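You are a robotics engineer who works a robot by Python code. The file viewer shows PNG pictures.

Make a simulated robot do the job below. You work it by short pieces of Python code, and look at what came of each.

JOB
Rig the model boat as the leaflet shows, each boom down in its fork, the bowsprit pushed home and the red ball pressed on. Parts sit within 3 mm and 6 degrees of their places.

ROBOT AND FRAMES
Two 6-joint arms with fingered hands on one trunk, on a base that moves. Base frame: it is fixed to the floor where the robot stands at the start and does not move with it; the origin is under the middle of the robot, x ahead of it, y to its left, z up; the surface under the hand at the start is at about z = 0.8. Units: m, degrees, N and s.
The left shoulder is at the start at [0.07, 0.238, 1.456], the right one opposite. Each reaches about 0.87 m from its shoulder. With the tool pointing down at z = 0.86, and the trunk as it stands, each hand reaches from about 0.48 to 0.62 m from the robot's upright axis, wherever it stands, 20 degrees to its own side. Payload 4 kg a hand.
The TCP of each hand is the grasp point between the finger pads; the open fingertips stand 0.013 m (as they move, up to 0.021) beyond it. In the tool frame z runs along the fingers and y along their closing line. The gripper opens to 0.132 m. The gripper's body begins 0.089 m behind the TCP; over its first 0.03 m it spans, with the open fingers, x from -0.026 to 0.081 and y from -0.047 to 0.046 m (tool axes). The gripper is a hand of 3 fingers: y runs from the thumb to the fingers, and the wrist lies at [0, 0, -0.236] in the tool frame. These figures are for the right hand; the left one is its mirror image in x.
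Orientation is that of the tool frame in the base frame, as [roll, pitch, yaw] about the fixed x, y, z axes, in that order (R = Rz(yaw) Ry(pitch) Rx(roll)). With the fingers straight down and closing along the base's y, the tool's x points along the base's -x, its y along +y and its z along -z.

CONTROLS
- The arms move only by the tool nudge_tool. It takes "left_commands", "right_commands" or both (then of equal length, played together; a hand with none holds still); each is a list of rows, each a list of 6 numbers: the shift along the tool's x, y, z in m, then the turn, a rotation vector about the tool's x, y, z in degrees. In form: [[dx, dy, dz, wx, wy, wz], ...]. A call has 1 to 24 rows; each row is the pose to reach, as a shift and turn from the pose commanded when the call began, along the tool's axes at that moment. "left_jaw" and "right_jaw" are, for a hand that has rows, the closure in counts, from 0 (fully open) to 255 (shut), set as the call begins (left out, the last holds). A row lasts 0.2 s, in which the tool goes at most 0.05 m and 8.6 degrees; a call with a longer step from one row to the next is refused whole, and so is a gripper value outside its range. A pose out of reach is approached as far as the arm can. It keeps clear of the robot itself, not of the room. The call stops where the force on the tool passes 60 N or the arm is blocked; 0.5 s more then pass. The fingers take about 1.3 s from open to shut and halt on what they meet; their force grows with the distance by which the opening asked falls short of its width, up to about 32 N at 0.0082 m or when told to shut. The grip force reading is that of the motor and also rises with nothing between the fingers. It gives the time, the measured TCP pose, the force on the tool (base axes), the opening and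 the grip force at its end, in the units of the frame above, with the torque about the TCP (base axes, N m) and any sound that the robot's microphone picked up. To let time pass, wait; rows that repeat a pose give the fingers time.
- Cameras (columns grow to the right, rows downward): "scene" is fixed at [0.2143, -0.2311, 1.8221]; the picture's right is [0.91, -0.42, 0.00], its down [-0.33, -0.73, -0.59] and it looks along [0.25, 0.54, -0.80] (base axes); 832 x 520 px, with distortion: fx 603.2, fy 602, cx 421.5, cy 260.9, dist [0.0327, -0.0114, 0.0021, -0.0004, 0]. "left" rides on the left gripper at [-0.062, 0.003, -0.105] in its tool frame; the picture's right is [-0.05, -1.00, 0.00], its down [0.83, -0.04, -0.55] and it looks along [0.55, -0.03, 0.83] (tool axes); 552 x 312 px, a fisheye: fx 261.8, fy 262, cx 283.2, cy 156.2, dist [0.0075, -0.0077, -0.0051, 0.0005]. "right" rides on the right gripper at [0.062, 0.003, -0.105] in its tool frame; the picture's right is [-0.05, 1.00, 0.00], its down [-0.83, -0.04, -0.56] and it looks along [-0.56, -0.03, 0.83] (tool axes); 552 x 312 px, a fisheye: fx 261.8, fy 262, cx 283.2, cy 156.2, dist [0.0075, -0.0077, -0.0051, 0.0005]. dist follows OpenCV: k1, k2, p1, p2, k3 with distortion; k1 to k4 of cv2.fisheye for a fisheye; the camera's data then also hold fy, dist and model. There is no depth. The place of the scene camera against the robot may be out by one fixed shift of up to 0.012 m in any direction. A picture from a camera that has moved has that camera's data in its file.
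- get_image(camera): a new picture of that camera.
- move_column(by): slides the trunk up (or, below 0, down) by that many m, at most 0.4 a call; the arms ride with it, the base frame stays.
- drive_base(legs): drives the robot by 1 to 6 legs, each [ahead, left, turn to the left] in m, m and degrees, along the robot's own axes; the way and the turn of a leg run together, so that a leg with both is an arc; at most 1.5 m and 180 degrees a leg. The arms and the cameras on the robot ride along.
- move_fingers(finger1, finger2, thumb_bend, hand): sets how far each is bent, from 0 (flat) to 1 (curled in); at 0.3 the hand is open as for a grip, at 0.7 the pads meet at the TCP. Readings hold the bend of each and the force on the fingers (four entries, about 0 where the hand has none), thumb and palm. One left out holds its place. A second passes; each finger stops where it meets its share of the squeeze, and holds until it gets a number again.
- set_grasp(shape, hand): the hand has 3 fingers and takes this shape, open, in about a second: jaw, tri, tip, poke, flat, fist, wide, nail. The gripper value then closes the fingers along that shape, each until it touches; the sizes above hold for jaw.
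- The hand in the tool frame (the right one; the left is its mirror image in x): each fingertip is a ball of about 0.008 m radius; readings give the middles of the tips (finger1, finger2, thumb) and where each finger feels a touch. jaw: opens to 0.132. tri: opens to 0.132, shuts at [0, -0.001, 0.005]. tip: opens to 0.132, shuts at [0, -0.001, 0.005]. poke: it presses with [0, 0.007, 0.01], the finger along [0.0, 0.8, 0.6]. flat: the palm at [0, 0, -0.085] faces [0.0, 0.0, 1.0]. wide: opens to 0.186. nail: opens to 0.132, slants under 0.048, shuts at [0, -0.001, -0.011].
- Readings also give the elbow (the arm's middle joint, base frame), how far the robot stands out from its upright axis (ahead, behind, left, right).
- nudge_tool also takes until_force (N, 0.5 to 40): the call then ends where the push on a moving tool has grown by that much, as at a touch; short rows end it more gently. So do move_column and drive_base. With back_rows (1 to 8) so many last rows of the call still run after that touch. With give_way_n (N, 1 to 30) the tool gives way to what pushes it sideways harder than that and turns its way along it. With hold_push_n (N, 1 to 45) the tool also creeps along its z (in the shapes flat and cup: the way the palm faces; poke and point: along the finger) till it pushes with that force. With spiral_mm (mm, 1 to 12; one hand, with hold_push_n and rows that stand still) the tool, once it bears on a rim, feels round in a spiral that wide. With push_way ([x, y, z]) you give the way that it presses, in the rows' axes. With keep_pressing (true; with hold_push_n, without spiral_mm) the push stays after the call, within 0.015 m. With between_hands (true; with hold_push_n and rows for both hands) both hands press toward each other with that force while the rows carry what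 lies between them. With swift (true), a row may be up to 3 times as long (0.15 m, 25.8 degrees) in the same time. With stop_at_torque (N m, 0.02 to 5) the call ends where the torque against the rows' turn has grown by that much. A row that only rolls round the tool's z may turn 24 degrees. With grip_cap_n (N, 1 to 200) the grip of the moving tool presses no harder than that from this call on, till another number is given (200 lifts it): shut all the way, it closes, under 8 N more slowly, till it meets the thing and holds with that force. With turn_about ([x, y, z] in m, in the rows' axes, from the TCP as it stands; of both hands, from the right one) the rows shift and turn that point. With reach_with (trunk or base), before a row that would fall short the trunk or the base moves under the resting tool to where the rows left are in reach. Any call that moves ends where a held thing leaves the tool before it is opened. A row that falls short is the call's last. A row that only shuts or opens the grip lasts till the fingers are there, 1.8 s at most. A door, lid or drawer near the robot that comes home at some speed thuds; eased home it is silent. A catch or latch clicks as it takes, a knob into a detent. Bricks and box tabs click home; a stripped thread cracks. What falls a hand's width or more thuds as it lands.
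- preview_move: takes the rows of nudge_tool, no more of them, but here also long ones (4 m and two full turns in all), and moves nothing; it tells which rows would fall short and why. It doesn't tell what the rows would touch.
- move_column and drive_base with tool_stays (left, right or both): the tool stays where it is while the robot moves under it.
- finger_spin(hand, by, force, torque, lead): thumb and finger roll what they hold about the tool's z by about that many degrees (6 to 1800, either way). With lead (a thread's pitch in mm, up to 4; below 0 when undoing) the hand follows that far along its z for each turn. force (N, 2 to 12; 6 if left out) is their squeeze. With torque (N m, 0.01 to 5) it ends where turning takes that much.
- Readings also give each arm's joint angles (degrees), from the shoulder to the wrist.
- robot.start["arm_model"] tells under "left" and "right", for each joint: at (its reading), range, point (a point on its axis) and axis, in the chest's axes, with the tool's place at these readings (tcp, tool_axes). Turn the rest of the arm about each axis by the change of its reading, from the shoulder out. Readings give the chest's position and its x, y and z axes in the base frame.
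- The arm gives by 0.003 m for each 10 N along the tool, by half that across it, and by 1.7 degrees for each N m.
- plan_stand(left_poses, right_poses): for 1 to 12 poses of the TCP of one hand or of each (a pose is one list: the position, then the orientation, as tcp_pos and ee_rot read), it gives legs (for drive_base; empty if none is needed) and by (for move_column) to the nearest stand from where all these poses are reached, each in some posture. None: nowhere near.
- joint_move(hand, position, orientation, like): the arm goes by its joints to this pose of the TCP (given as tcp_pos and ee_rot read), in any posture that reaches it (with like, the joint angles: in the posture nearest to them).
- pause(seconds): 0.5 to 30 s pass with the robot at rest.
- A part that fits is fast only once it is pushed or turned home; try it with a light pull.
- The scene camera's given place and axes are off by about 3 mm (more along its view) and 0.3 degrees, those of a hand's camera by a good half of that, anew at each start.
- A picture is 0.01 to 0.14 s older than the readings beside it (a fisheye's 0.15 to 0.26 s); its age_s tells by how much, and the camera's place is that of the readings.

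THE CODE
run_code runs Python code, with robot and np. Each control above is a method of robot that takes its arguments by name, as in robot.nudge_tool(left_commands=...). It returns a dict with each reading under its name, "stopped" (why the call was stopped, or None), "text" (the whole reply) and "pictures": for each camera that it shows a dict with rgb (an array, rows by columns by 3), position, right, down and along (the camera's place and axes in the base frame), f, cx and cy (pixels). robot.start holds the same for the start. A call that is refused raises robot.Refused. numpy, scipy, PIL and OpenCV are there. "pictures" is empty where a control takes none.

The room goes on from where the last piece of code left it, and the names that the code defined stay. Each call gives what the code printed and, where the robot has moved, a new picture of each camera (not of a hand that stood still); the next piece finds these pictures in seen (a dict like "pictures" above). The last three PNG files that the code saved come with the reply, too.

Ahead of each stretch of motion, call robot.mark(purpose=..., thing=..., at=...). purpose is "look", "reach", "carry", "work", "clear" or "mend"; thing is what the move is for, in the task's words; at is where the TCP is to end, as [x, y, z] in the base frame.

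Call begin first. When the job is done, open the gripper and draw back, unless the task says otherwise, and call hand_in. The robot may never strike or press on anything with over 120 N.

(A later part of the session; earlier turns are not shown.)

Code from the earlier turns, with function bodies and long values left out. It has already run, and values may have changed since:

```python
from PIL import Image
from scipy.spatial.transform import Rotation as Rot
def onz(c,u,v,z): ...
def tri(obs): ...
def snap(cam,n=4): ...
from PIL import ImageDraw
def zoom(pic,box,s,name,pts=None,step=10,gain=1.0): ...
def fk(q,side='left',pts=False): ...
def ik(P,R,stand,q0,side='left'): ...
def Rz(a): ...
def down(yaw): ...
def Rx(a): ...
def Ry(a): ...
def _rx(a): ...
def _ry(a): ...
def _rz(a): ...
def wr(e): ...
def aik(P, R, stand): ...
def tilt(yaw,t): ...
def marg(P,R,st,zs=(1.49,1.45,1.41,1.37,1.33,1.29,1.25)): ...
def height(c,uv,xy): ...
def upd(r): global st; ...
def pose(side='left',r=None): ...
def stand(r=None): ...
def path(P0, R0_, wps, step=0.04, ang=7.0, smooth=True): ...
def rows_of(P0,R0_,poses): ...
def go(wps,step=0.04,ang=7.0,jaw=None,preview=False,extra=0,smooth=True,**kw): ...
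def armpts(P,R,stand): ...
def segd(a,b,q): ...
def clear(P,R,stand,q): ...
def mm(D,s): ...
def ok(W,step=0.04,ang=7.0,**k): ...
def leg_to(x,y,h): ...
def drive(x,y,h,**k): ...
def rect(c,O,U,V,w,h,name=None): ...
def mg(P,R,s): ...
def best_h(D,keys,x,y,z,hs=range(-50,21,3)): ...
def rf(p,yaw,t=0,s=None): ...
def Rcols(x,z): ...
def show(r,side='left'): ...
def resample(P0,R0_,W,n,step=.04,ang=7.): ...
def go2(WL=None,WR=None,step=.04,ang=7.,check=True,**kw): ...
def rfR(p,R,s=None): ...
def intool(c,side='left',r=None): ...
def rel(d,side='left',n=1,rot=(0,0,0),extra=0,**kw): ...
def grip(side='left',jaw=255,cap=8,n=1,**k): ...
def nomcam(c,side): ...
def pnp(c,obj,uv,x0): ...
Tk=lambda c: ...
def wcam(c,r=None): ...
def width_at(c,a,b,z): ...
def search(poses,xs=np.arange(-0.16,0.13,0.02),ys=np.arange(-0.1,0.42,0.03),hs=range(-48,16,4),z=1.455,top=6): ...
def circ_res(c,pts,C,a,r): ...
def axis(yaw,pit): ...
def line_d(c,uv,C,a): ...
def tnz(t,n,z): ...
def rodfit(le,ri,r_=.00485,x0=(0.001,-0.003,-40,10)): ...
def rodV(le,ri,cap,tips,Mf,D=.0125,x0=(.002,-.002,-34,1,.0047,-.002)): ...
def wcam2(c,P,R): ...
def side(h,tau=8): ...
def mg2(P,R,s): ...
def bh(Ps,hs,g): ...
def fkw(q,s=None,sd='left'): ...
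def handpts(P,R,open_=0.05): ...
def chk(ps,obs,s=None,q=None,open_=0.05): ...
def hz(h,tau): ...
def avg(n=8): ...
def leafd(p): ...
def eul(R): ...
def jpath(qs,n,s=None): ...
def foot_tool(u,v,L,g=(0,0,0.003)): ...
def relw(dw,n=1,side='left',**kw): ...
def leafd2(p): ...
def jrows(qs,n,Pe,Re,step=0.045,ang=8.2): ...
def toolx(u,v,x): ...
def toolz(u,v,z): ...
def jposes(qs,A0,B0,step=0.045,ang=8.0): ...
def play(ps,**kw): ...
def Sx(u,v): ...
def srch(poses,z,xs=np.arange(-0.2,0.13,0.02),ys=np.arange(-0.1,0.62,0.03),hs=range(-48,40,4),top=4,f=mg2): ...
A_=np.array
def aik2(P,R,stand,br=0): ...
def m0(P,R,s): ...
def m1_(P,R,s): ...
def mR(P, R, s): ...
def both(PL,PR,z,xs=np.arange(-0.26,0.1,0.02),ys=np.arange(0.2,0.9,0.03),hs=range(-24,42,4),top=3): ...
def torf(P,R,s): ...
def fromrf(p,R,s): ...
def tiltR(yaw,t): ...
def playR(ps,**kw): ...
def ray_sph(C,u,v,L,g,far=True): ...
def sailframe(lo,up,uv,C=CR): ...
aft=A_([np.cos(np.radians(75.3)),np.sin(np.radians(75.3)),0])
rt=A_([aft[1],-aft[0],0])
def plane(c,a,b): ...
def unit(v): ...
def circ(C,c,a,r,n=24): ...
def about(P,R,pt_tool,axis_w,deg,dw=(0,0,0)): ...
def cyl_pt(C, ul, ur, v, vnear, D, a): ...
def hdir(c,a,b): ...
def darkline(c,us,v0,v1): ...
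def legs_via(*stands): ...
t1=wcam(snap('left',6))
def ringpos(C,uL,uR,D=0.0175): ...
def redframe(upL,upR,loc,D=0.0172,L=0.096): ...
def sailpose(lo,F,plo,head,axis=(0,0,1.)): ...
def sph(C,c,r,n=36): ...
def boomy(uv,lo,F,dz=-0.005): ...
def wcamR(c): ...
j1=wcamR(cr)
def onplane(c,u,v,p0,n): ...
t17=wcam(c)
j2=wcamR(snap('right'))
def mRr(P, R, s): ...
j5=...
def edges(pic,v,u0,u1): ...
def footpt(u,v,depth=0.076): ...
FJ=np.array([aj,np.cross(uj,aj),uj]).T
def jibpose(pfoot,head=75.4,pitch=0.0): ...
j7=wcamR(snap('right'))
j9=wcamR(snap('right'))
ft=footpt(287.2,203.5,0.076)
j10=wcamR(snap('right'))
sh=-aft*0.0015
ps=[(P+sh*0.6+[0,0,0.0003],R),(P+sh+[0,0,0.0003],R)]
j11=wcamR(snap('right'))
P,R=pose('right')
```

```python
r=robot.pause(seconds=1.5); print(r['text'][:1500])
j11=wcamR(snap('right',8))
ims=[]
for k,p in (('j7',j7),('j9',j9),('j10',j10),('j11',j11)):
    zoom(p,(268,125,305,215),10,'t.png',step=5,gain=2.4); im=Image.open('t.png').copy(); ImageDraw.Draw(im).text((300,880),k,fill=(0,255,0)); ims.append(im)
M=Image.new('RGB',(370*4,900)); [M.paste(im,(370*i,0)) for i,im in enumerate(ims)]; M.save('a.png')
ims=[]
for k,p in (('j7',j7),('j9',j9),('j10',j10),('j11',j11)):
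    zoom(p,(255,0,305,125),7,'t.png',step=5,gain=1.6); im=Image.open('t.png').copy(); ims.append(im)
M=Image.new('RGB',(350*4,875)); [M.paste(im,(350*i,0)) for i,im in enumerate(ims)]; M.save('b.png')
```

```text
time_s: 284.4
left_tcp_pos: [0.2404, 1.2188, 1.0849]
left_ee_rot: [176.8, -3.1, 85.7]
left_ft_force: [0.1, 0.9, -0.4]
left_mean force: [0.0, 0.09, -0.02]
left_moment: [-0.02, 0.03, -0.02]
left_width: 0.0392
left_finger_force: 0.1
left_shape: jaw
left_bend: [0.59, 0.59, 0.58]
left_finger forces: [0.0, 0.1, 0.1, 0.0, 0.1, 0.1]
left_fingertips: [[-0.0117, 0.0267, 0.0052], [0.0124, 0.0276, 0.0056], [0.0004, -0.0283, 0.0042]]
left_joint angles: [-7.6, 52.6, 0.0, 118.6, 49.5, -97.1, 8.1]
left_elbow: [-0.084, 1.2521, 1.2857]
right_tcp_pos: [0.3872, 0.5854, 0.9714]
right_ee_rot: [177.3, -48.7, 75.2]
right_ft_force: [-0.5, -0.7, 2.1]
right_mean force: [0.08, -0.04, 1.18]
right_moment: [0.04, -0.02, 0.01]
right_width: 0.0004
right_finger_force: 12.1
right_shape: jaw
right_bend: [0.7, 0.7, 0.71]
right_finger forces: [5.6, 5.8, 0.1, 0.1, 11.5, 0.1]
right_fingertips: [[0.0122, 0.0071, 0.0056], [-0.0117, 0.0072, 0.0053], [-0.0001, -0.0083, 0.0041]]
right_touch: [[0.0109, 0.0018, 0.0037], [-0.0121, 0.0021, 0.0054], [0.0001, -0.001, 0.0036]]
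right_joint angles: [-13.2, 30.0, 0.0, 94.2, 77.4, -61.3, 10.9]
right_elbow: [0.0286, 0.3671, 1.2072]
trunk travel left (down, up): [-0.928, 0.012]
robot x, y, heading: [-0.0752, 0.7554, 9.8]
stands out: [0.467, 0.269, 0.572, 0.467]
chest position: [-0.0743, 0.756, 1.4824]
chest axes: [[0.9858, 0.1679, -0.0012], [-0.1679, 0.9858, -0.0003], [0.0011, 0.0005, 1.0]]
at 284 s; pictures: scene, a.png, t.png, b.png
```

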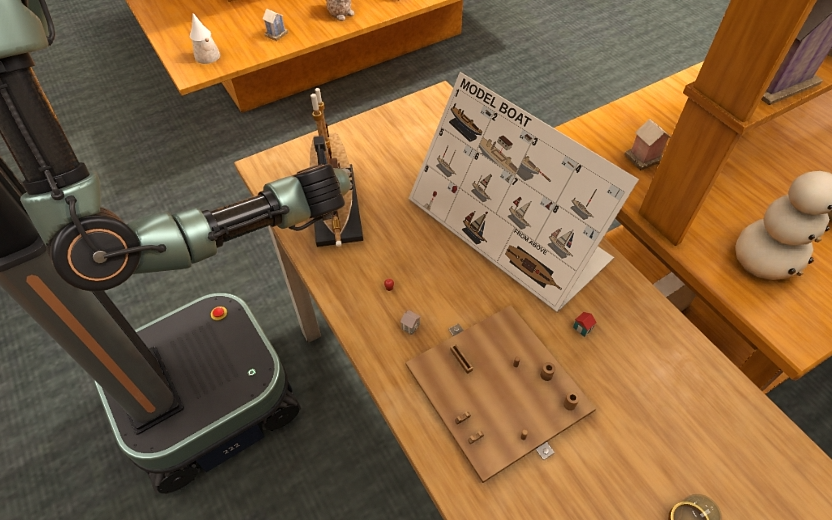

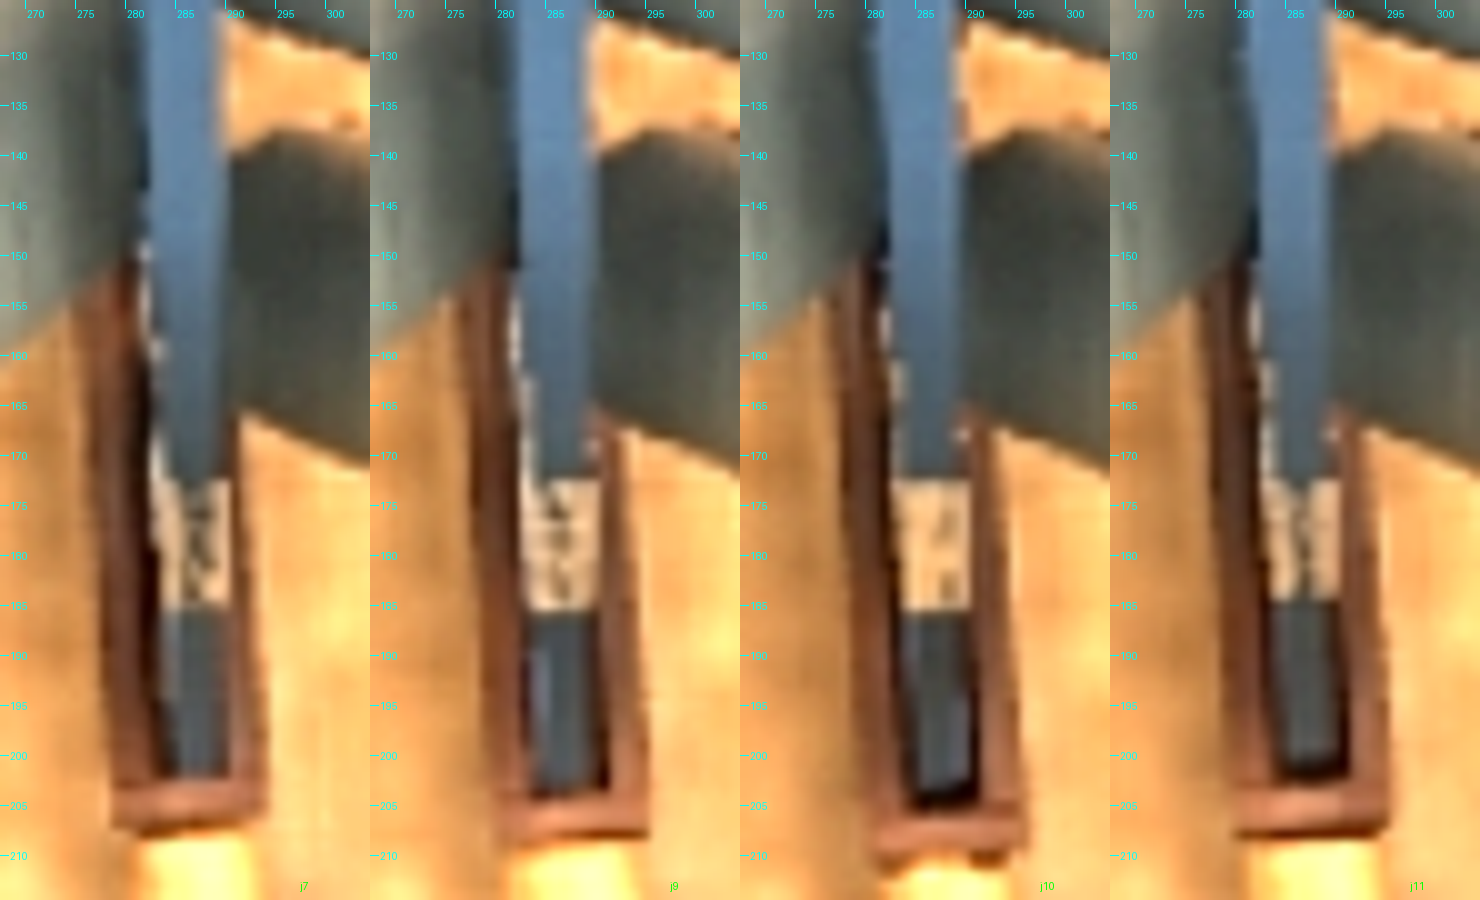

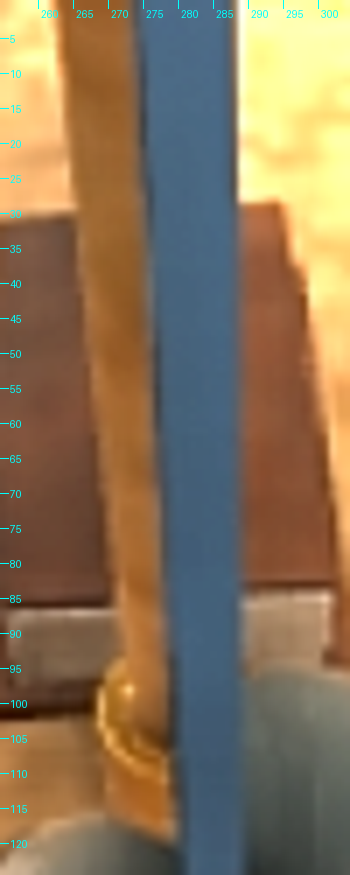

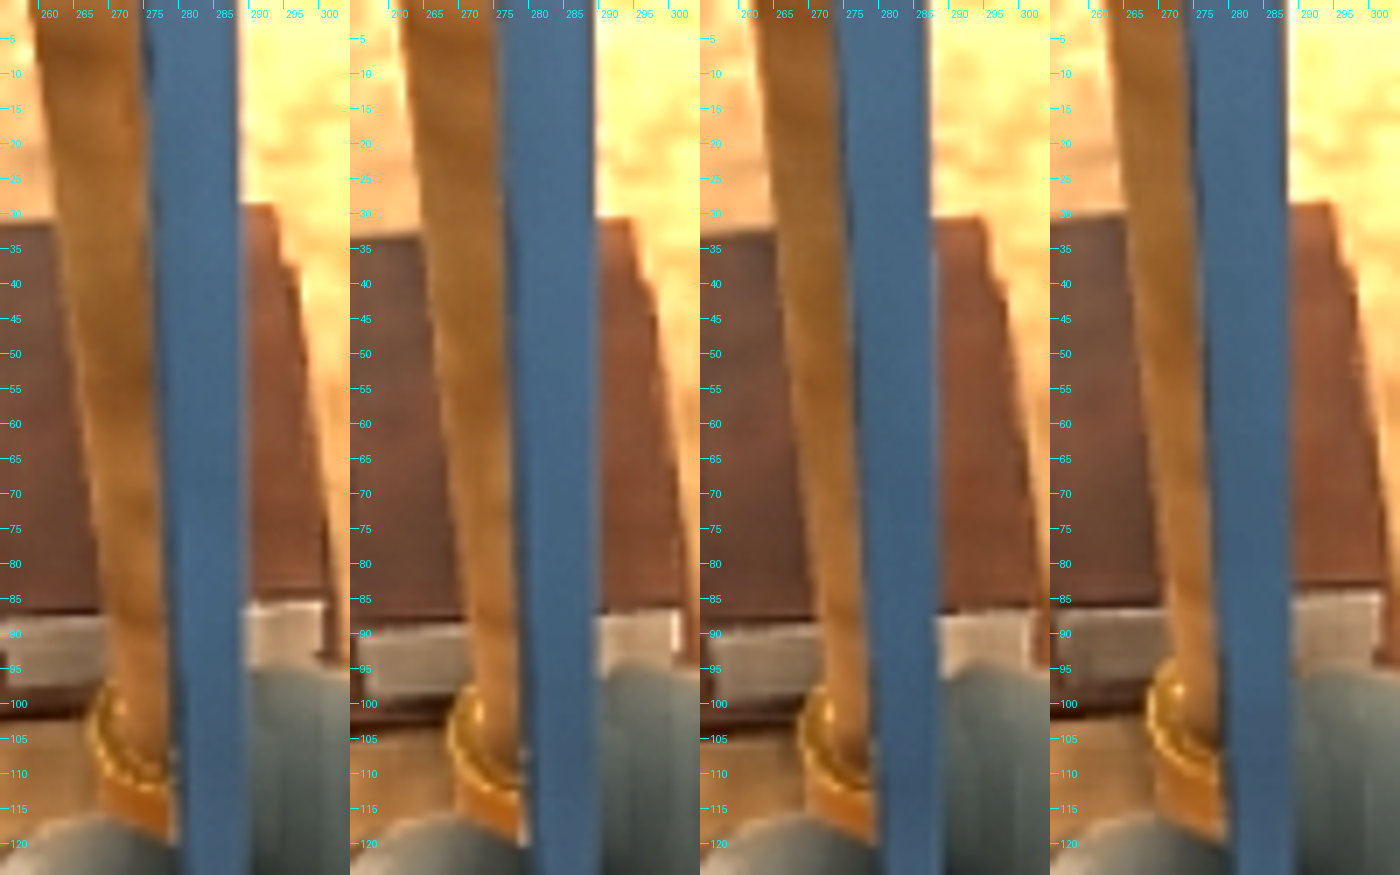

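```python
upd(r)
P,R=pose('right')
ps=[(P+[0,0,0.0013],R),(P+A_([0,0,0.0013])-aft*0.0012,R)]
r=playR(ps)
j12=wcamR(snap('right',6)); zoom(j12,(268,125,305,215),10,'a.png',step=5,gain=2.4)
P,R=pose('right'); print('foot',P+R@ft)
```

```text
right stopped None t 284.9 pos [0.3869, 0.5856, 0.9716] rot [177.6, -48.6, 75.3] F [-0.7, 0.4, -0.3]  M [0.01, -0.03, -0.03] w 0.0004 gf 11.7
   q [-13.3, 30.0, 0.0, 94.5, 77.3, -61.3, 11.1] stand (-0.0752, 0.7554, 9.8, 1.4824) ff [5.2, 6.0, 0.0, 0.0, 11.2, 0.1] {'right_touch': [[0.0104, 0.0023, 0.0037], [-0.0119, 0.002, 0.0049], [0.001, -0.0006, 0.0039]]}
foot [0.3808 0.5659 0.8941]
at 285 s; pictures: scene, a.png
```

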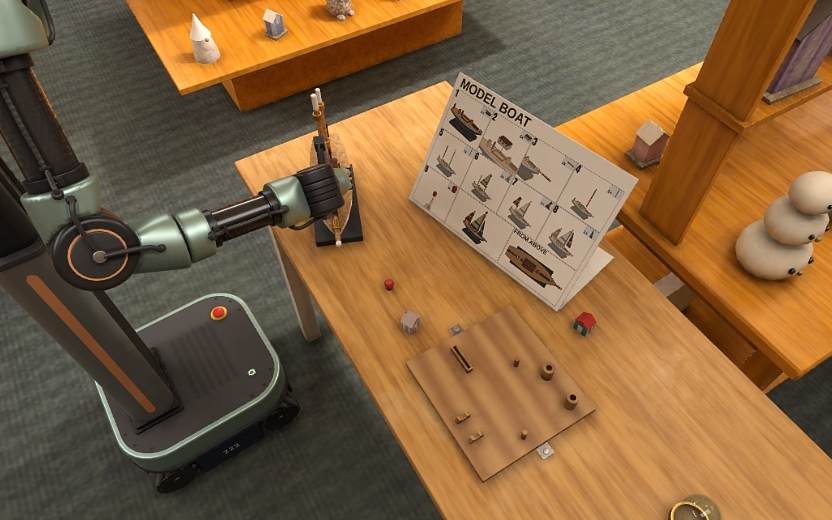

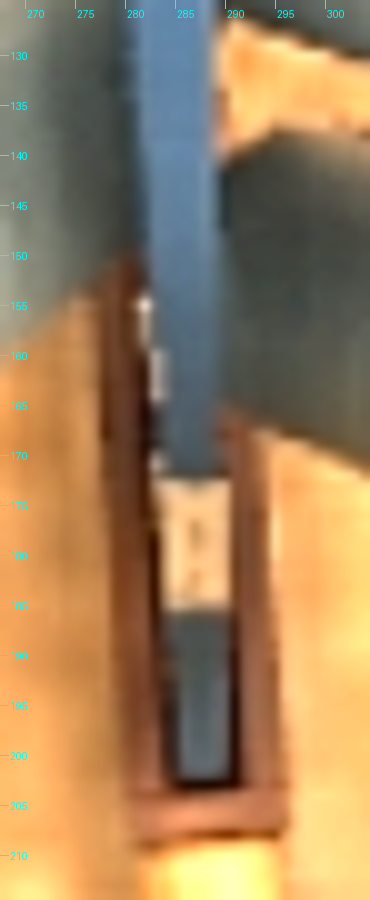

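```python
P,R=pose('right')
sh=-aft*0.0005
ps=[(P+sh,R)]
for i,d in enumerate([0.001,0.002,0.003,0.004,0.0052,0.0064,0.0076,0.0088,0.010,0.0112,0.0124,0.0136]):
    ps.append(about(P,R,ft,rt,-3.0*np.clip((d-0.003)/0.007,0,1),sh+A_([0,0,-d])))
r=playR(ps,until_force=3.0)
j13=wcamR(snap('right',6)); zoom(j13,(268,125,305,215),10,'a.png',step=5,gain=2.4)
P,R=pose('right'); print('foot',P+R@ft)
```

```text
right stopped stopped in row 13 (right hand): the force on the tool changed by as much as was asked; the commanded pose now lies on the row's line, as far along as the tool got t 288.1 pos [0.3872, 0.5892, 0.9603] rot [177.6, -45.8, 75.0] F [0.4, 1.3, 2.6]  M [0.03, 0.01, 0.0] w 0.0004 gf 12.2
   q [-12.0, 27.8, 0.0, 93.9, 71.8, -62.9, 13.0] stand (-0.0752, 0.7554, 9.8, 1.4824) ff [5.1, 6.1, 0.1, 0.0, 11.3, 0.0] {'right_touch': [[0.0119, 0.002, 0.0041], [-0.0119, 0.0022, 0.0055], [-0.0001, -0.0009, 0.0046]]}
foot [0.38   0.5659 0.8839]
at 288 s; pictures: scene, right, a.png
```

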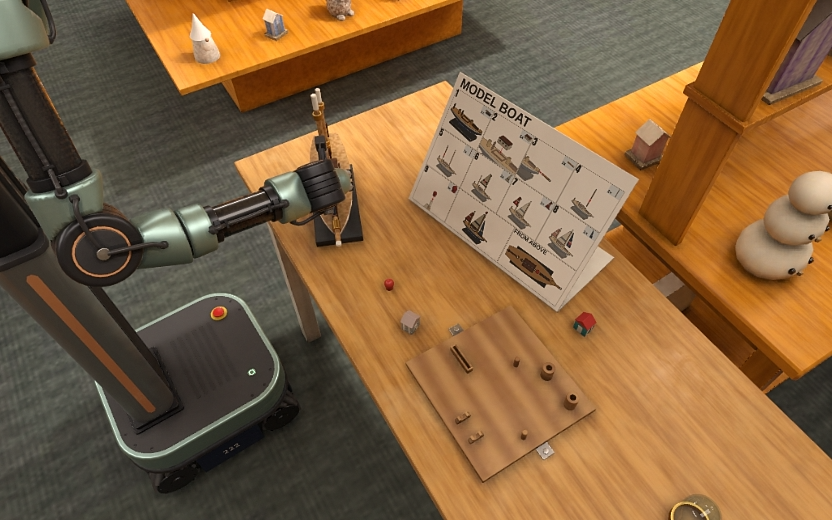

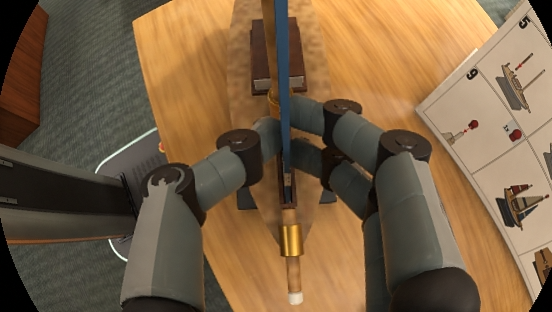

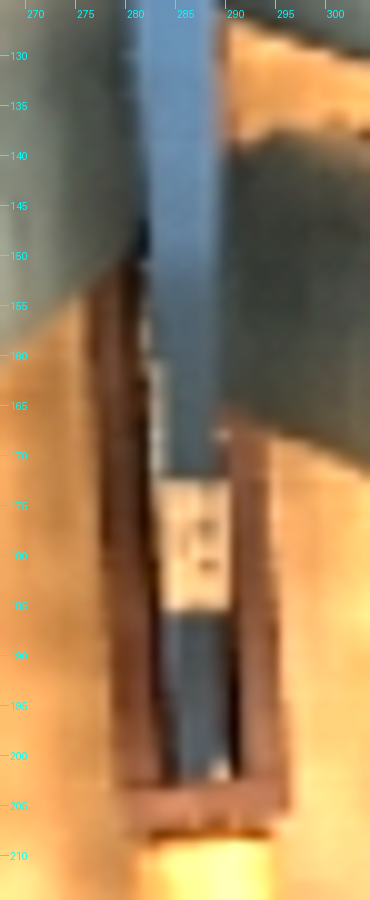

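```python
S=stand(); sc=snap('scene')
print('ball',tri([(j1,249.3,43.3),Sx(388.6,283.2),(t1,276.3,249.3)]),tri([(t1,276.3,249.3),Sx(388.6,283.2)]),onz(*Sx(388.6,283.2),0.817))
zoom(j5,(345,245,380,280),16,'a.png',step=5)
Bp=A_([0.433,0.416,0.82]); Mp=A_([0.398,0.637,1.155])
for nm,Pq,s in (('ball',Bp,S),('ball low',Bp,(*S[:3],1.40)),('mast',Mp,S)):
    print(nm); print('   t  ',*['%4d'%y for y in range(-180,180,20)])
    for t in (-30,-15,0,10,20,30,45,60,75):
        print('%5d '%t,*['%4d'%mRr(Pq,tilt(y,t),s) for y in range(-180,180,20)])
print(robot.start['arm_model']['right'] if isinstance(robot.start['arm_model']['right'],dict) else '')
```

```text
ball (array([0.4327, 0.4136, 0.8164]), [array([1. , 1.6]), array([-0.3, -0.7]), array([0.6, 1.2])]) (array([0.4337, 0.4145, 0.8125]), [array([ 0.1, -0.1]), array([ 0. , -0.1])]) [0.4325 0.4114 0.817 ]
ball
   t   -180 -160 -140 -120 -100  -80  -60  -40  -20    0   20   40   60   80  100  120  140  160
  -30    17   17   21   14  -99  -99  -99  -99  -99  -99  -99  -99  -99   10   13   15   20   22
  -15    25   24   22   18   14    9    3  -99  -99  -99  -99    7   13   17   21   23   25   26
    0    18   18   18   18   18   18   18   18   18   18   18   18   18   18   18   18   18   18
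   10     8   10   12   15   18   20   22   23   24   24   23   21   19   16   13   11    8    7
   20   -99  -99  -99    9   16   20   22   25   27   27   25   22   18   12    2  -99  -99  -99
   30   -99  -99  -99  -99   10   13   15   20   22   17   17   21   14  -99  -99  -99  -99  -99
   45   -99  -99  -99  -99  -99    5    7   13    6   -5    3   15  -99  -99  -99  -99  -99  -99
   60   -99  -99  -99  -99  -99  -99    1    7    3   -4   13  -99  -99  -99  -99  -99  -99  -99
   75   -99  -99  -99  -99  -99  -99  -99  -99    6    2  -99  -99  -99  -99  -99  -99  -99  -99
ball low
   t   -180 -160 -140 -120 -100  -80  -60  -40  -20    0   20   40   60   80  100  120  140  160
  -30    29   26   31   27   21   14    5  -99  -99  -99  -99   11   18   16   16   19   26   36
  -15    35   34   32   30   27   24   22   20   19   19   20   21   23   25   29   31   35   36
    0    29   29   29   29   29   29   29   29   29   29   29   29   29   29   29   29   29   29
   10    23   23   23   25   27   30   33   34   34   34   33   32   30   28   26   25   24   23
   20    14   16   19   21   23   24   27   32   37   37   35   33   29   26   22   18   15   13
   30   -99  -99   11   18   16   16   19   26   36   29   26   31   27   21   14    5  -99  -99
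   45   -99  -99  -99    0    7    6    8   16   20    7    5   19   21   10  -99  -99  -99  -99
   60   -99  -99  -99  -99  -99    0    1    8    7  -12   -1   22   10  -99  -99  -99  -99  -99
   75   -99  -99  -99  -99  -99  -99   -1    4   13    6   19    9  -99  -99  -99  -99  -99  -99
mast
   t   -180 -160 -140 -120 -100  -80  -60  -40  -20    0   20   40   60   80  100  120  140  160
  -30   -43  -11    9   12    8   -1  -12  -21  -29  -32  -32  -27  -30  -41  -53  -65  -72  -66
  -15   -25  -13   -8  -10  -12  -15  -19  -23  -26  -27  -26  -23  -24  -31  -36  -39  -39  -34
    0   -18  -18  -18  -18  -18  -18  -18  -18  -18  -18  -18  -18  -18  -18  -18  -18  -18  -18
   10   -25  -24  -22  -21  -25  -29  -30  -29  -26  -20  -13  -12  -14  -16  -18  -20  -23  -24
   20   -29  -28  -25  -27  -35  -42  -48  -49  -44  -30  -13   -3   -4   -6  -11  -17  -23  -27
   30   -32  -32  -27  -30  -41  -53  -65  -72  -66  -43  -11    9   12    8   -1  -12  -21  -29
   45   -35  -35  -30  -31  -45  -61  -82 -107 -108  -61   -6    6   14   25   13   -5  -20  -30
   60   -34  -33  -31  -30  -44  -61  -84 -119  -99  -63    0    8   18   31   21   -2  -19  -30
   75   -99  -99  -99  -28  -41  -56  -74  -92  -89  -50    3    2   15   35   22   -2  -21  -99
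{'at': [26.03, 0.0, 0.0, 85.53, 0.0, -111.5, -89.99], 'range': [[-66.0, 170.0], [-23.0, 147.0], [0.0, 0.0], [2.0, 144.0], [-164.0, 164.0], [-115.0, 115.0], [-172.0, 172.0]], 'point': [[0.067, -0.1694, 0.0004], [0.067, -0.2392, 0.0003], [0.1094, -0.2391, -0.086], [0.2351, -0.2389, -0.2742], [0.34, -0.2389, -0.2648], [0.5394, -0.239, -0.1855], [0.5395, -0.239, -0.2405]], 'axis': [[0.0, -1.0, -0.001], [-0.8977, 0.0005, -0.4406], [0.0, 0.0, 0.0], [0.0, -1.0, -0.001], [0.9293, -0.0004, 0.3693], [0.0, -1.0, -0.001], [0.0031, 0.001, -1.0]], 'slides': [False, False, False, False, False, False, False], 'tcp': [0.5401, -0.2388, -0.4219], 'tool_axes': [[-1.0, 0.0002, -0.0031], [0.0002, 1.0, 0.001], [0.0031, 0.001, -1.0]]}
at 288 s; pictures: a.png
```

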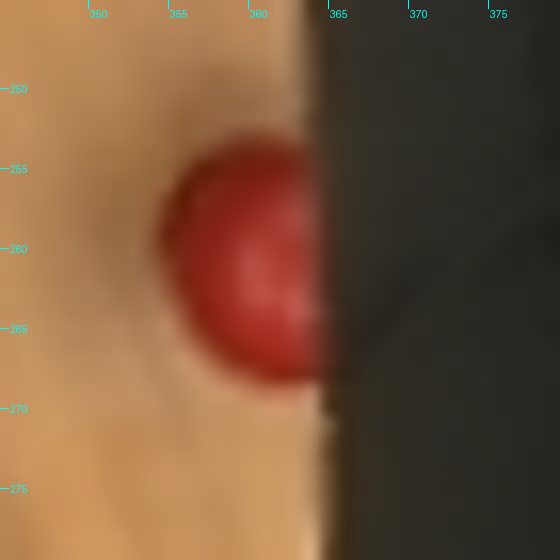

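```python
res=[]
for t,yw in [(0,165),(-10,-150),(-15,-150),(-15,-135),(-20,-140),(-10,-170),(-20,-160),(-25,-140),(-30,-140)]:
    res=[]
    for x in np.arange(-0.2,0.0,0.02):
      for y in np.arange(0.7,1.0,0.02):
        for h in range(-15,50,3):
            s=(x,y,h,S[3]); m=min(mRr(Mp+[0,0,dz],tilt(yw,t),s) for dz in(-0.02,0.012))
            cost=np.hypot(x-S[0],y-S[1])+abs(h-S[2])*0.006
            res.append((m,cost,x,y,h))
    res=A_(res); best=res[res[:,0].argmax()]; ok=res[res[:,0]>=10]
    print(t,yw,'best',best.round(2),'nearest>=10',ok[ok[:,1].argmin()].round(2) if len(ok) else None,'here',round(min(mRr(Mp+[0,0,dz],tilt(yw,t),S) for dz in(-0.02,0.012))),'ball',round(mRr(Bp,tilt(yw,t),S)))
```

```text
0 165 best [15.53  0.24 -0.08  0.98 12.  ] nearest>=10 [11.07  0.15 -0.08  0.78 30.  ] here -21 ball 19
-10 -150 best [20.11  0.25 -0.12  1.    9.  ] nearest>=10 [10.48  0.13 -0.08  0.82 21.  ] here -14 ball 22
-15 -150 best [22.55  0.24 -0.14  0.98  9.  ] nearest>=10 [11.67  0.12 -0.08  0.84 15.  ] here -10 ball 23
-15 -135 best [22.61  0.27 -0.2   0.96 15.  ] nearest>=10 [11.28  0.09 -0.08  0.8  18.  ] here -11 ball 21
-20 -140 best [25.08  0.23 -0.2   0.76 27.  ] nearest>=10 [10.14  0.08 -0.08  0.8  15.  ] here -6 ball 22
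-10 -170 best [19.91  0.29 -0.2   0.96 18.  ] nearest>=10 [11.8   0.15 -0.08  0.86 18.  ] here -18 ball 24
-20 -160 best [25.16  0.24 -0.2   0.92 15.  ] nearest>=10 [11.42  0.12 -0.1   0.84 15.  ] here -14 ball 25
-25 -140 best [27.94  0.19 -0.16  0.92  9.  ] nearest>=10 [10.04  0.06 -0.08  0.8  12.  ] here 0 ball 22
-30 -140 best [31.04  0.18 -0.18  0.9   9.  ] nearest>=10 [10.23  0.03 -0.08  0.78  9.  ] here 8 ball 21
at 288 s; pictures: none, as the robot has not moved
```

```python
ks=['m3','m5','m7','n1','n3','n6','o3','o5','A34','l5','l2','A13']
M=Image.new('RGB',(4*380,3*330))
for i,k in enumerate(ks):
    im=Image.fromarray(globals()[k]['rgb']).crop((185,60,375,225)).resize((380,330),Image.BICUBIC); ImageDraw.Draw(im).text((3,3),k,fill=(0,255,255)); M.paste(im,((i%4)*380,(i//4)*330))
M.save('a.png')
print(robot.start.keys())
```

```text
dict_keys(['stopped', 'text', 'time_s', 'left_tcp_pos', 'left_ee_rot', 'left_ft_force', 'left_moment', 'left_width', 'left_finger_force', 'left_shape', 'left_bend', 'left_finger forces', 'left_fingertips', 'left_joint angles', 'left_elbow', 'right_tcp_pos', 'right_ee_rot', 'right_ft_force', 'right_moment', 'right_width', 'right_finger_force', 'right_shape', 'right_bend', 'right_finger forces', 'right_fingertips', 'right_joint angles', 'right_elbow', 'trunk travel left (down, up)', 'robot x, y, heading', 'stands out', 'chest position', 'chest axes', 'pictures', 'arm_model'])
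at 288 s; pictures: a.png
```

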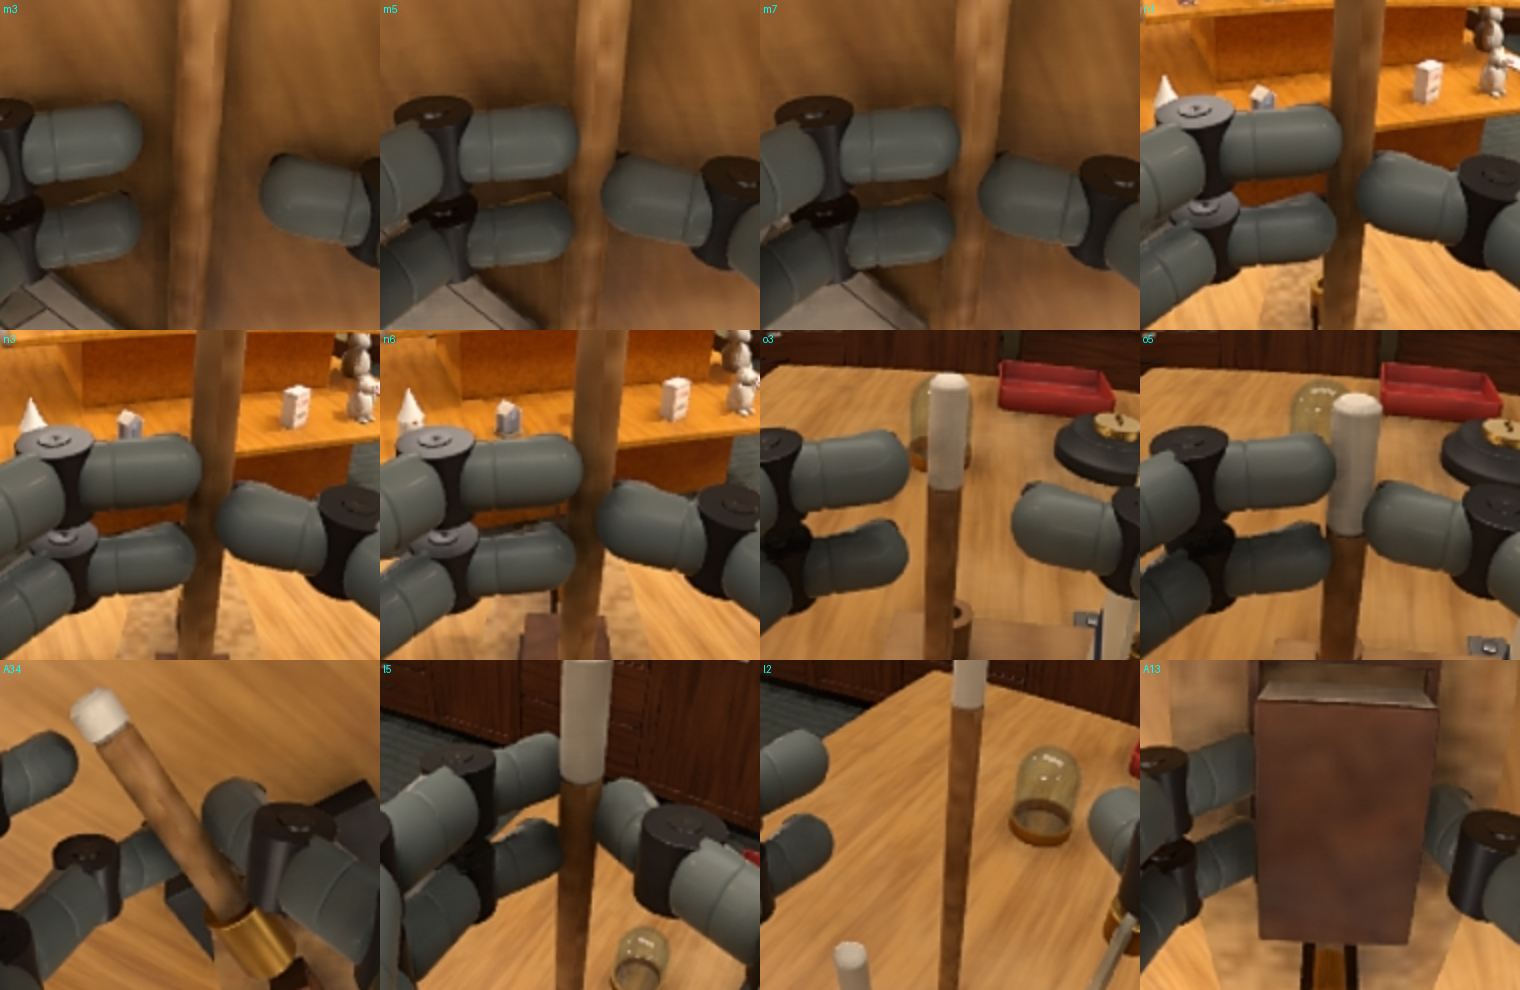

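```python
lnow=wcam(snap('left'))
zoom(lnow,(0,130,420,312),3.2,'a.png',step=20); zoom(t17,(150,200,420,312),5,'b.png',step=20)
print(tri([(lnow,321,159.5),(t17,388,224.5)]),tri([(lnow,296.5,276.5),(t17,358,283)]))
```

```text
(array([0.1593, 1.7132, 0.4475]), [array([-0.6,  0.3]), array([ 0.4, -0.3])]) (array([ 0.2129,  3.3713, -0.002 ]), [array([ 2.3, -4.3]), array([-1.6,  4. ])])
at 288 s; pictures: a.png, b.png
```

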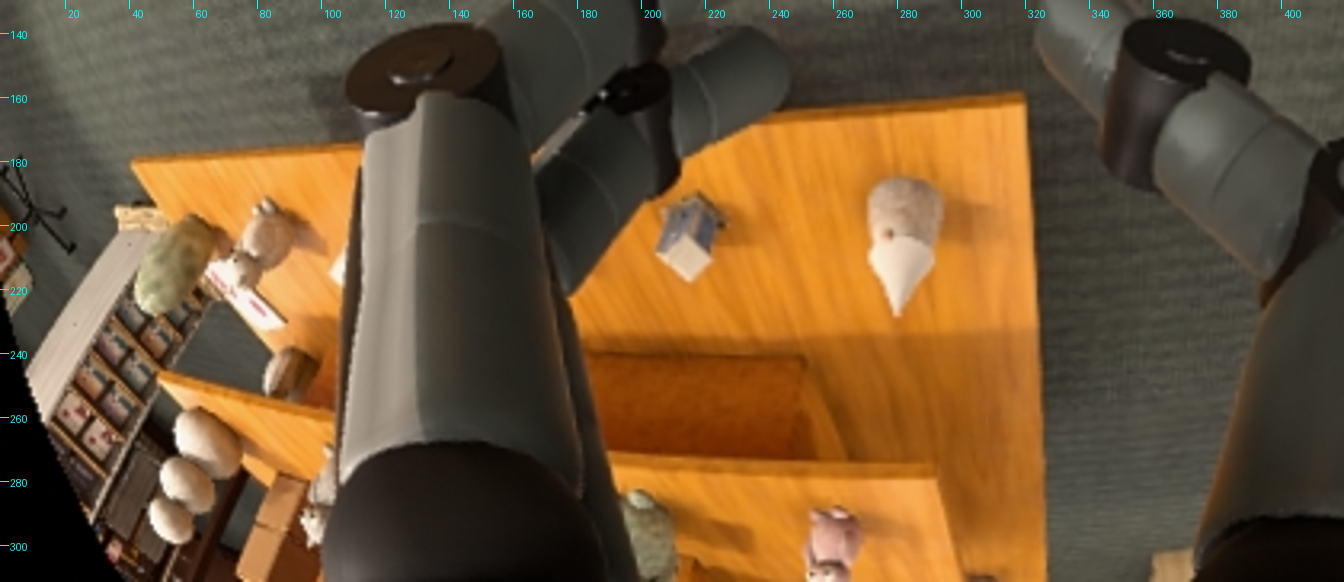

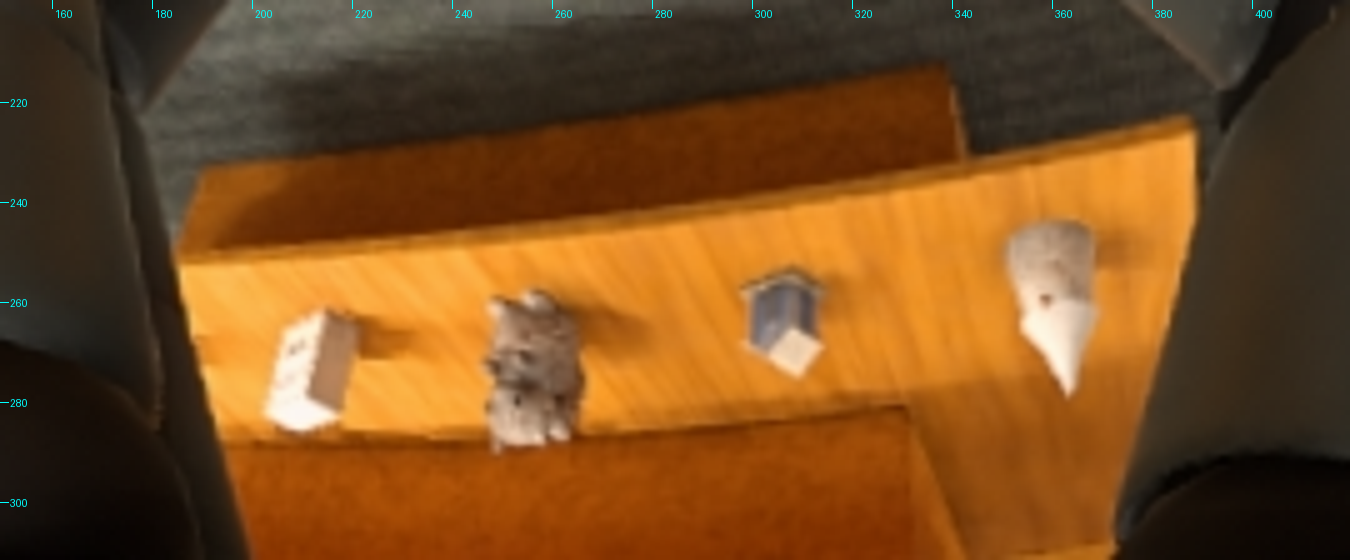

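```python
P,R=pose('right')
robot.mark(purpose='clear',thing='blue jib',at=(P-R[:,2]*0.085).tolist())
r=grip('right',185,200)
r=rel([0,0,-0.085],'right',n=4)
j14=wcamR(snap('right',6)); zoom(j14,(220,0,340,230),4.2,'a.png',step=10,gain=1.3)
sc=snap('scene'); zoom(sc,(370,265,440,345),11,'b.png',step=5)
print('house corners',[onz(j2,*uv,0.84).round(3) for uv in [(218,34),(231,17),(249,18),(262,38)]],onz(j2,236,69,0.80),onz(j2,263,57,0.80))
print('house',tri([(j2,243,38),(j1,253,79.5)]))
```

```text
right stopped None t 289.5 pos [0.3871, 0.5885, 0.9596] rot [177.7, -45.5, 75.1] F [-0.3, 0.6, -0.9] [0.18, 0.39, 0.77] M [0.0, 0.04, 0.01] w 0.0366 gf 0.1
   q [-12.2, 27.8, 0.0, 94.0, 71.8, -62.8, 13.1] stand (-0.0752, 0.7554, 9.8, 1.4824) ff [0.0, 0.0, 0.0, 0.1, 0.0, 0.0] {}
   tips [[0.0124, 0.0248, 0.0047], [-0.012, 0.0263, 0.0061], [0.0005, -0.0268, 0.0041]]
right stopped None t 290.9 pos [0.3683, 0.5309, 1.0192] rot [177.6, -45.7, 74.8] F [-0.2, 0.0, 0.9]  M [-0.04, 0.0, 0.01] w 0.0366 gf 0.1
   q [-22.2, 48.7, 0.0, 103.5, 89.6, -53.9, 16.6] stand (-0.0752, 0.7554, 9.8, 1.4832) ff [0.1, 0.0, 0.0, 0.0, 0.1, 0.0] {}
house corners [array([0.42 , 0.309, 0.84 ]), array([0.427, 0.327, 0.84 ]), array([0.443, 0.326, 0.84 ]), array([0.456, 0.305, 0.84 ])] [0.4283 0.2987 0.8   ] [0.4518 0.3123 0.8   ]
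house (array([0.4382, 0.3129, 0.8301]), [array([ 0.1, -1. ]), array([0. , 0.5])])
at 291 s; pictures: scene, right, a.png, b.png
```

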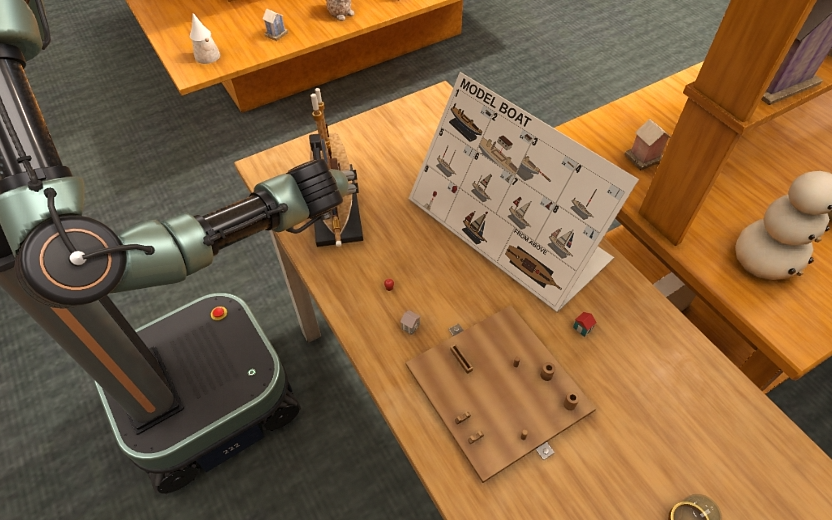

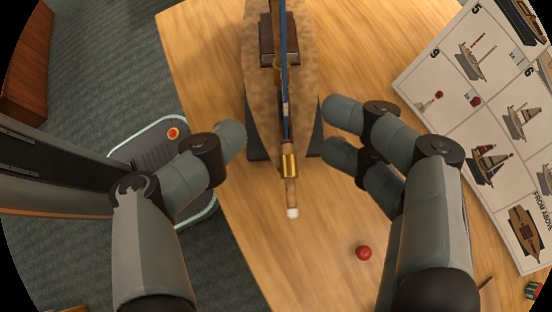

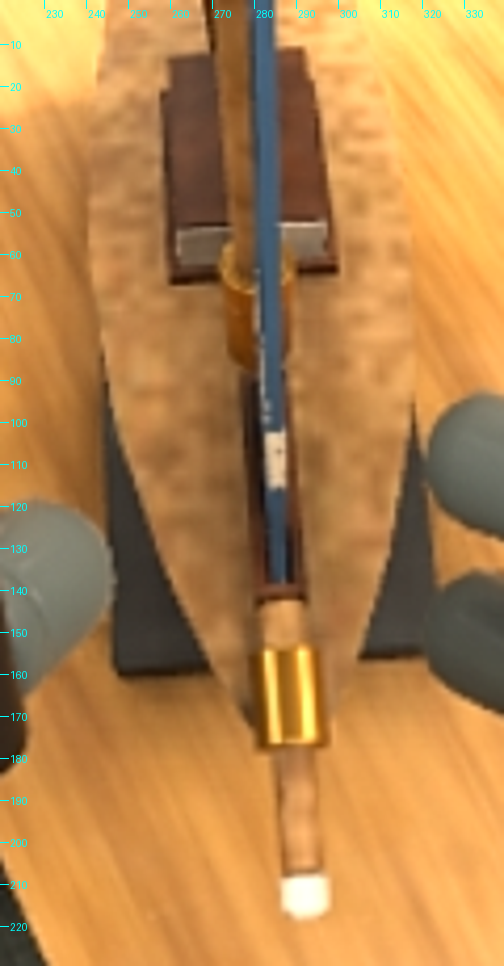

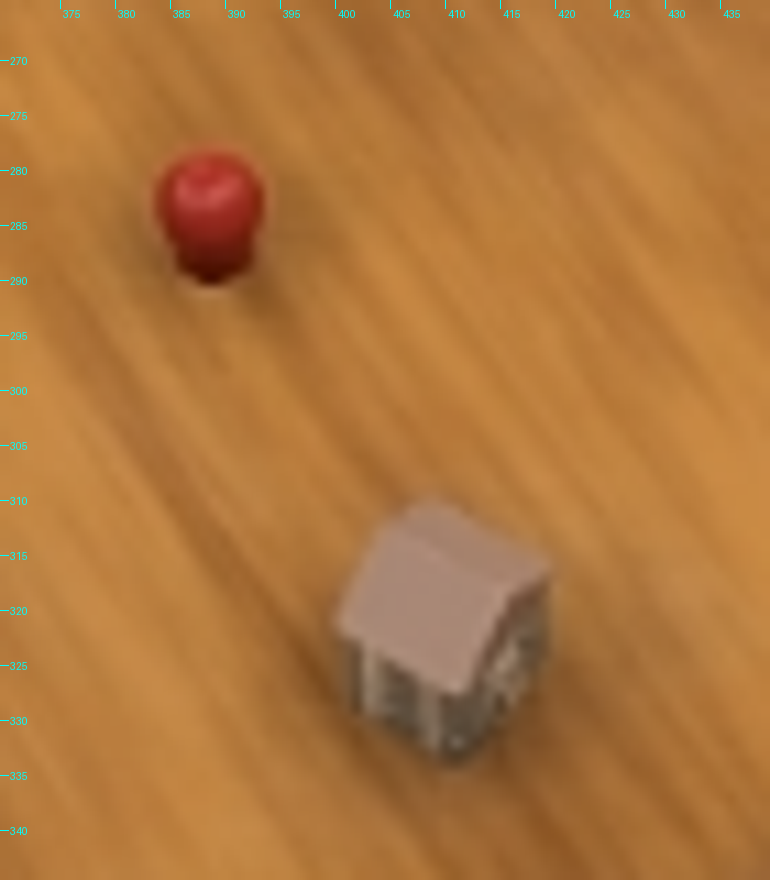

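```python
zoom(j14,(348,238,380,268),18,'b.png',step=5)
B=tri([(j14,363.3,252.8),Sx(388.6,283.2),(t1,276.3,249.3),(j1,249.3,43.3)]); print(B, 'dia',ringpos(j14,(355.4,252.8),(371.2,252.8),0.0195))
Bc=B[0].copy(); Rb=tilt(170,-10); BT=A_([0,0.0025,-0.009])
Pb=Bc-Rb@BT; Ph=Pb+[0,0,0.045]; print(Pb,mRr(Pb,Rb,stand()))
P,R=pose('right')
WR=[(A_([0.405,0.455,0.965]),Rot.from_matrix(R).as_matrix()@Rot.from_rotvec(Rot.from_matrix(R.T@Rb).as_rotvec()*0.55).as_matrix()),(Ph,Rb)]
ps=path(P,R,WR,0.03,8); print(len(ps),robot.preview_move(right_commands=rows_of(P,R,ps))['text'])
print([round(mRr(p,r_,stand())) for p,r_ in ps])
```

```text
(array([0.4328, 0.4176, 0.8122]), [array([-0.1,  0.7]), array([-1., -1.]), array([0.2, 0.8]), array([1.3, 1.6])]) dia [0.4304 0.4215 0.824 ]
[0.4339 0.4149 0.8034] 21.301472631463792
14 every row is in reach
right fingertips at the last pose, as now bent (base frame): [[0.428, 0.442, 0.842], [0.451, 0.439, 0.846], [0.431, 0.388, 0.845]]
[29, 30, 30, 32, 33, 34, 33, 32, 32, 33, 34, 32, 30, 28]
at 291 s; pictures: scene, b.png
```

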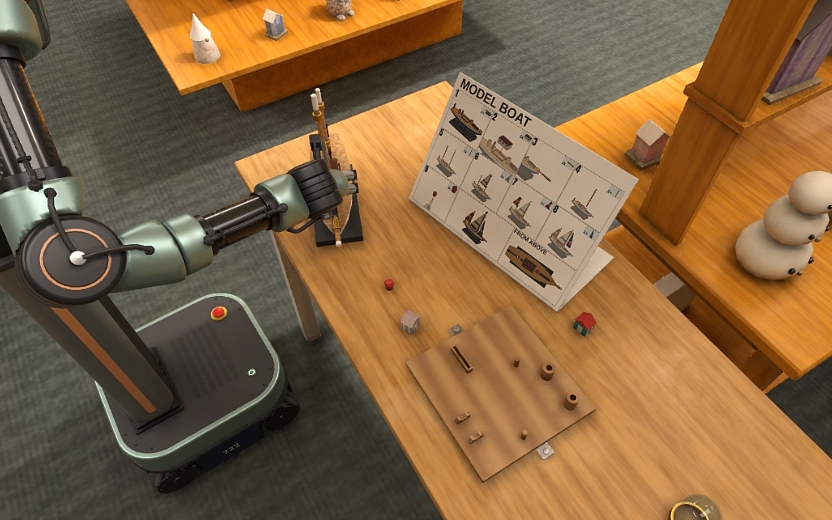

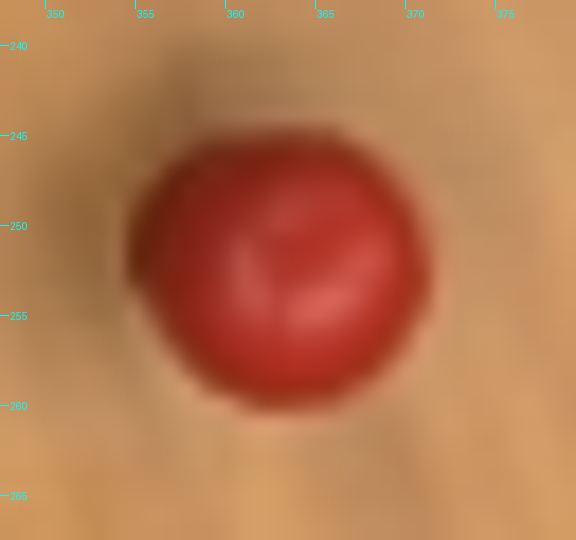

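```python
Ph=A_([0.4339,0.414,0.853]); WR[-1]=(Ph,Rb)
robot.mark(purpose='reach',thing='red ball',at=[0.4339,0.414,0.808])
r=upd(robot.set_grasp(shape='nail',hand='right'))
r=go2(WR=WR,step=0.03,ang=8,right_jaw=192)
b1=wcamR(snap('right',6)); zoom(b1,(200,40,370,200),6,'a.png',step=10); print(r['right_fingertips'])
sc=snap('scene'); zoom(sc,(340,220,450,345),8,'b.png',step=10)
```

```text
right stopped None t 295.1 pos [0.433, 0.4134, 0.8559] rot [-179.7, 9.9, 170.5] F [-0.3, 0.6, -0.4]  M [0.02, 0.02, -0.03] w 0.0323 gf 0.1
   q [1.7, 22.8, 0.0, 73.7, 20.9, -67.0, -76.4] stand (-0.0752, 0.7554, 9.8, 1.4817) ff [0.0, 0.0, 0.0, 0.0, 0.1, 0.0] {}
[[0.0113, 0.0236, -0.0106], [-0.0117, 0.0245, -0.0107], [0.0003, -0.0264, -0.0123]]
at 295 s; pictures: scene, right, a.png, b.png
```

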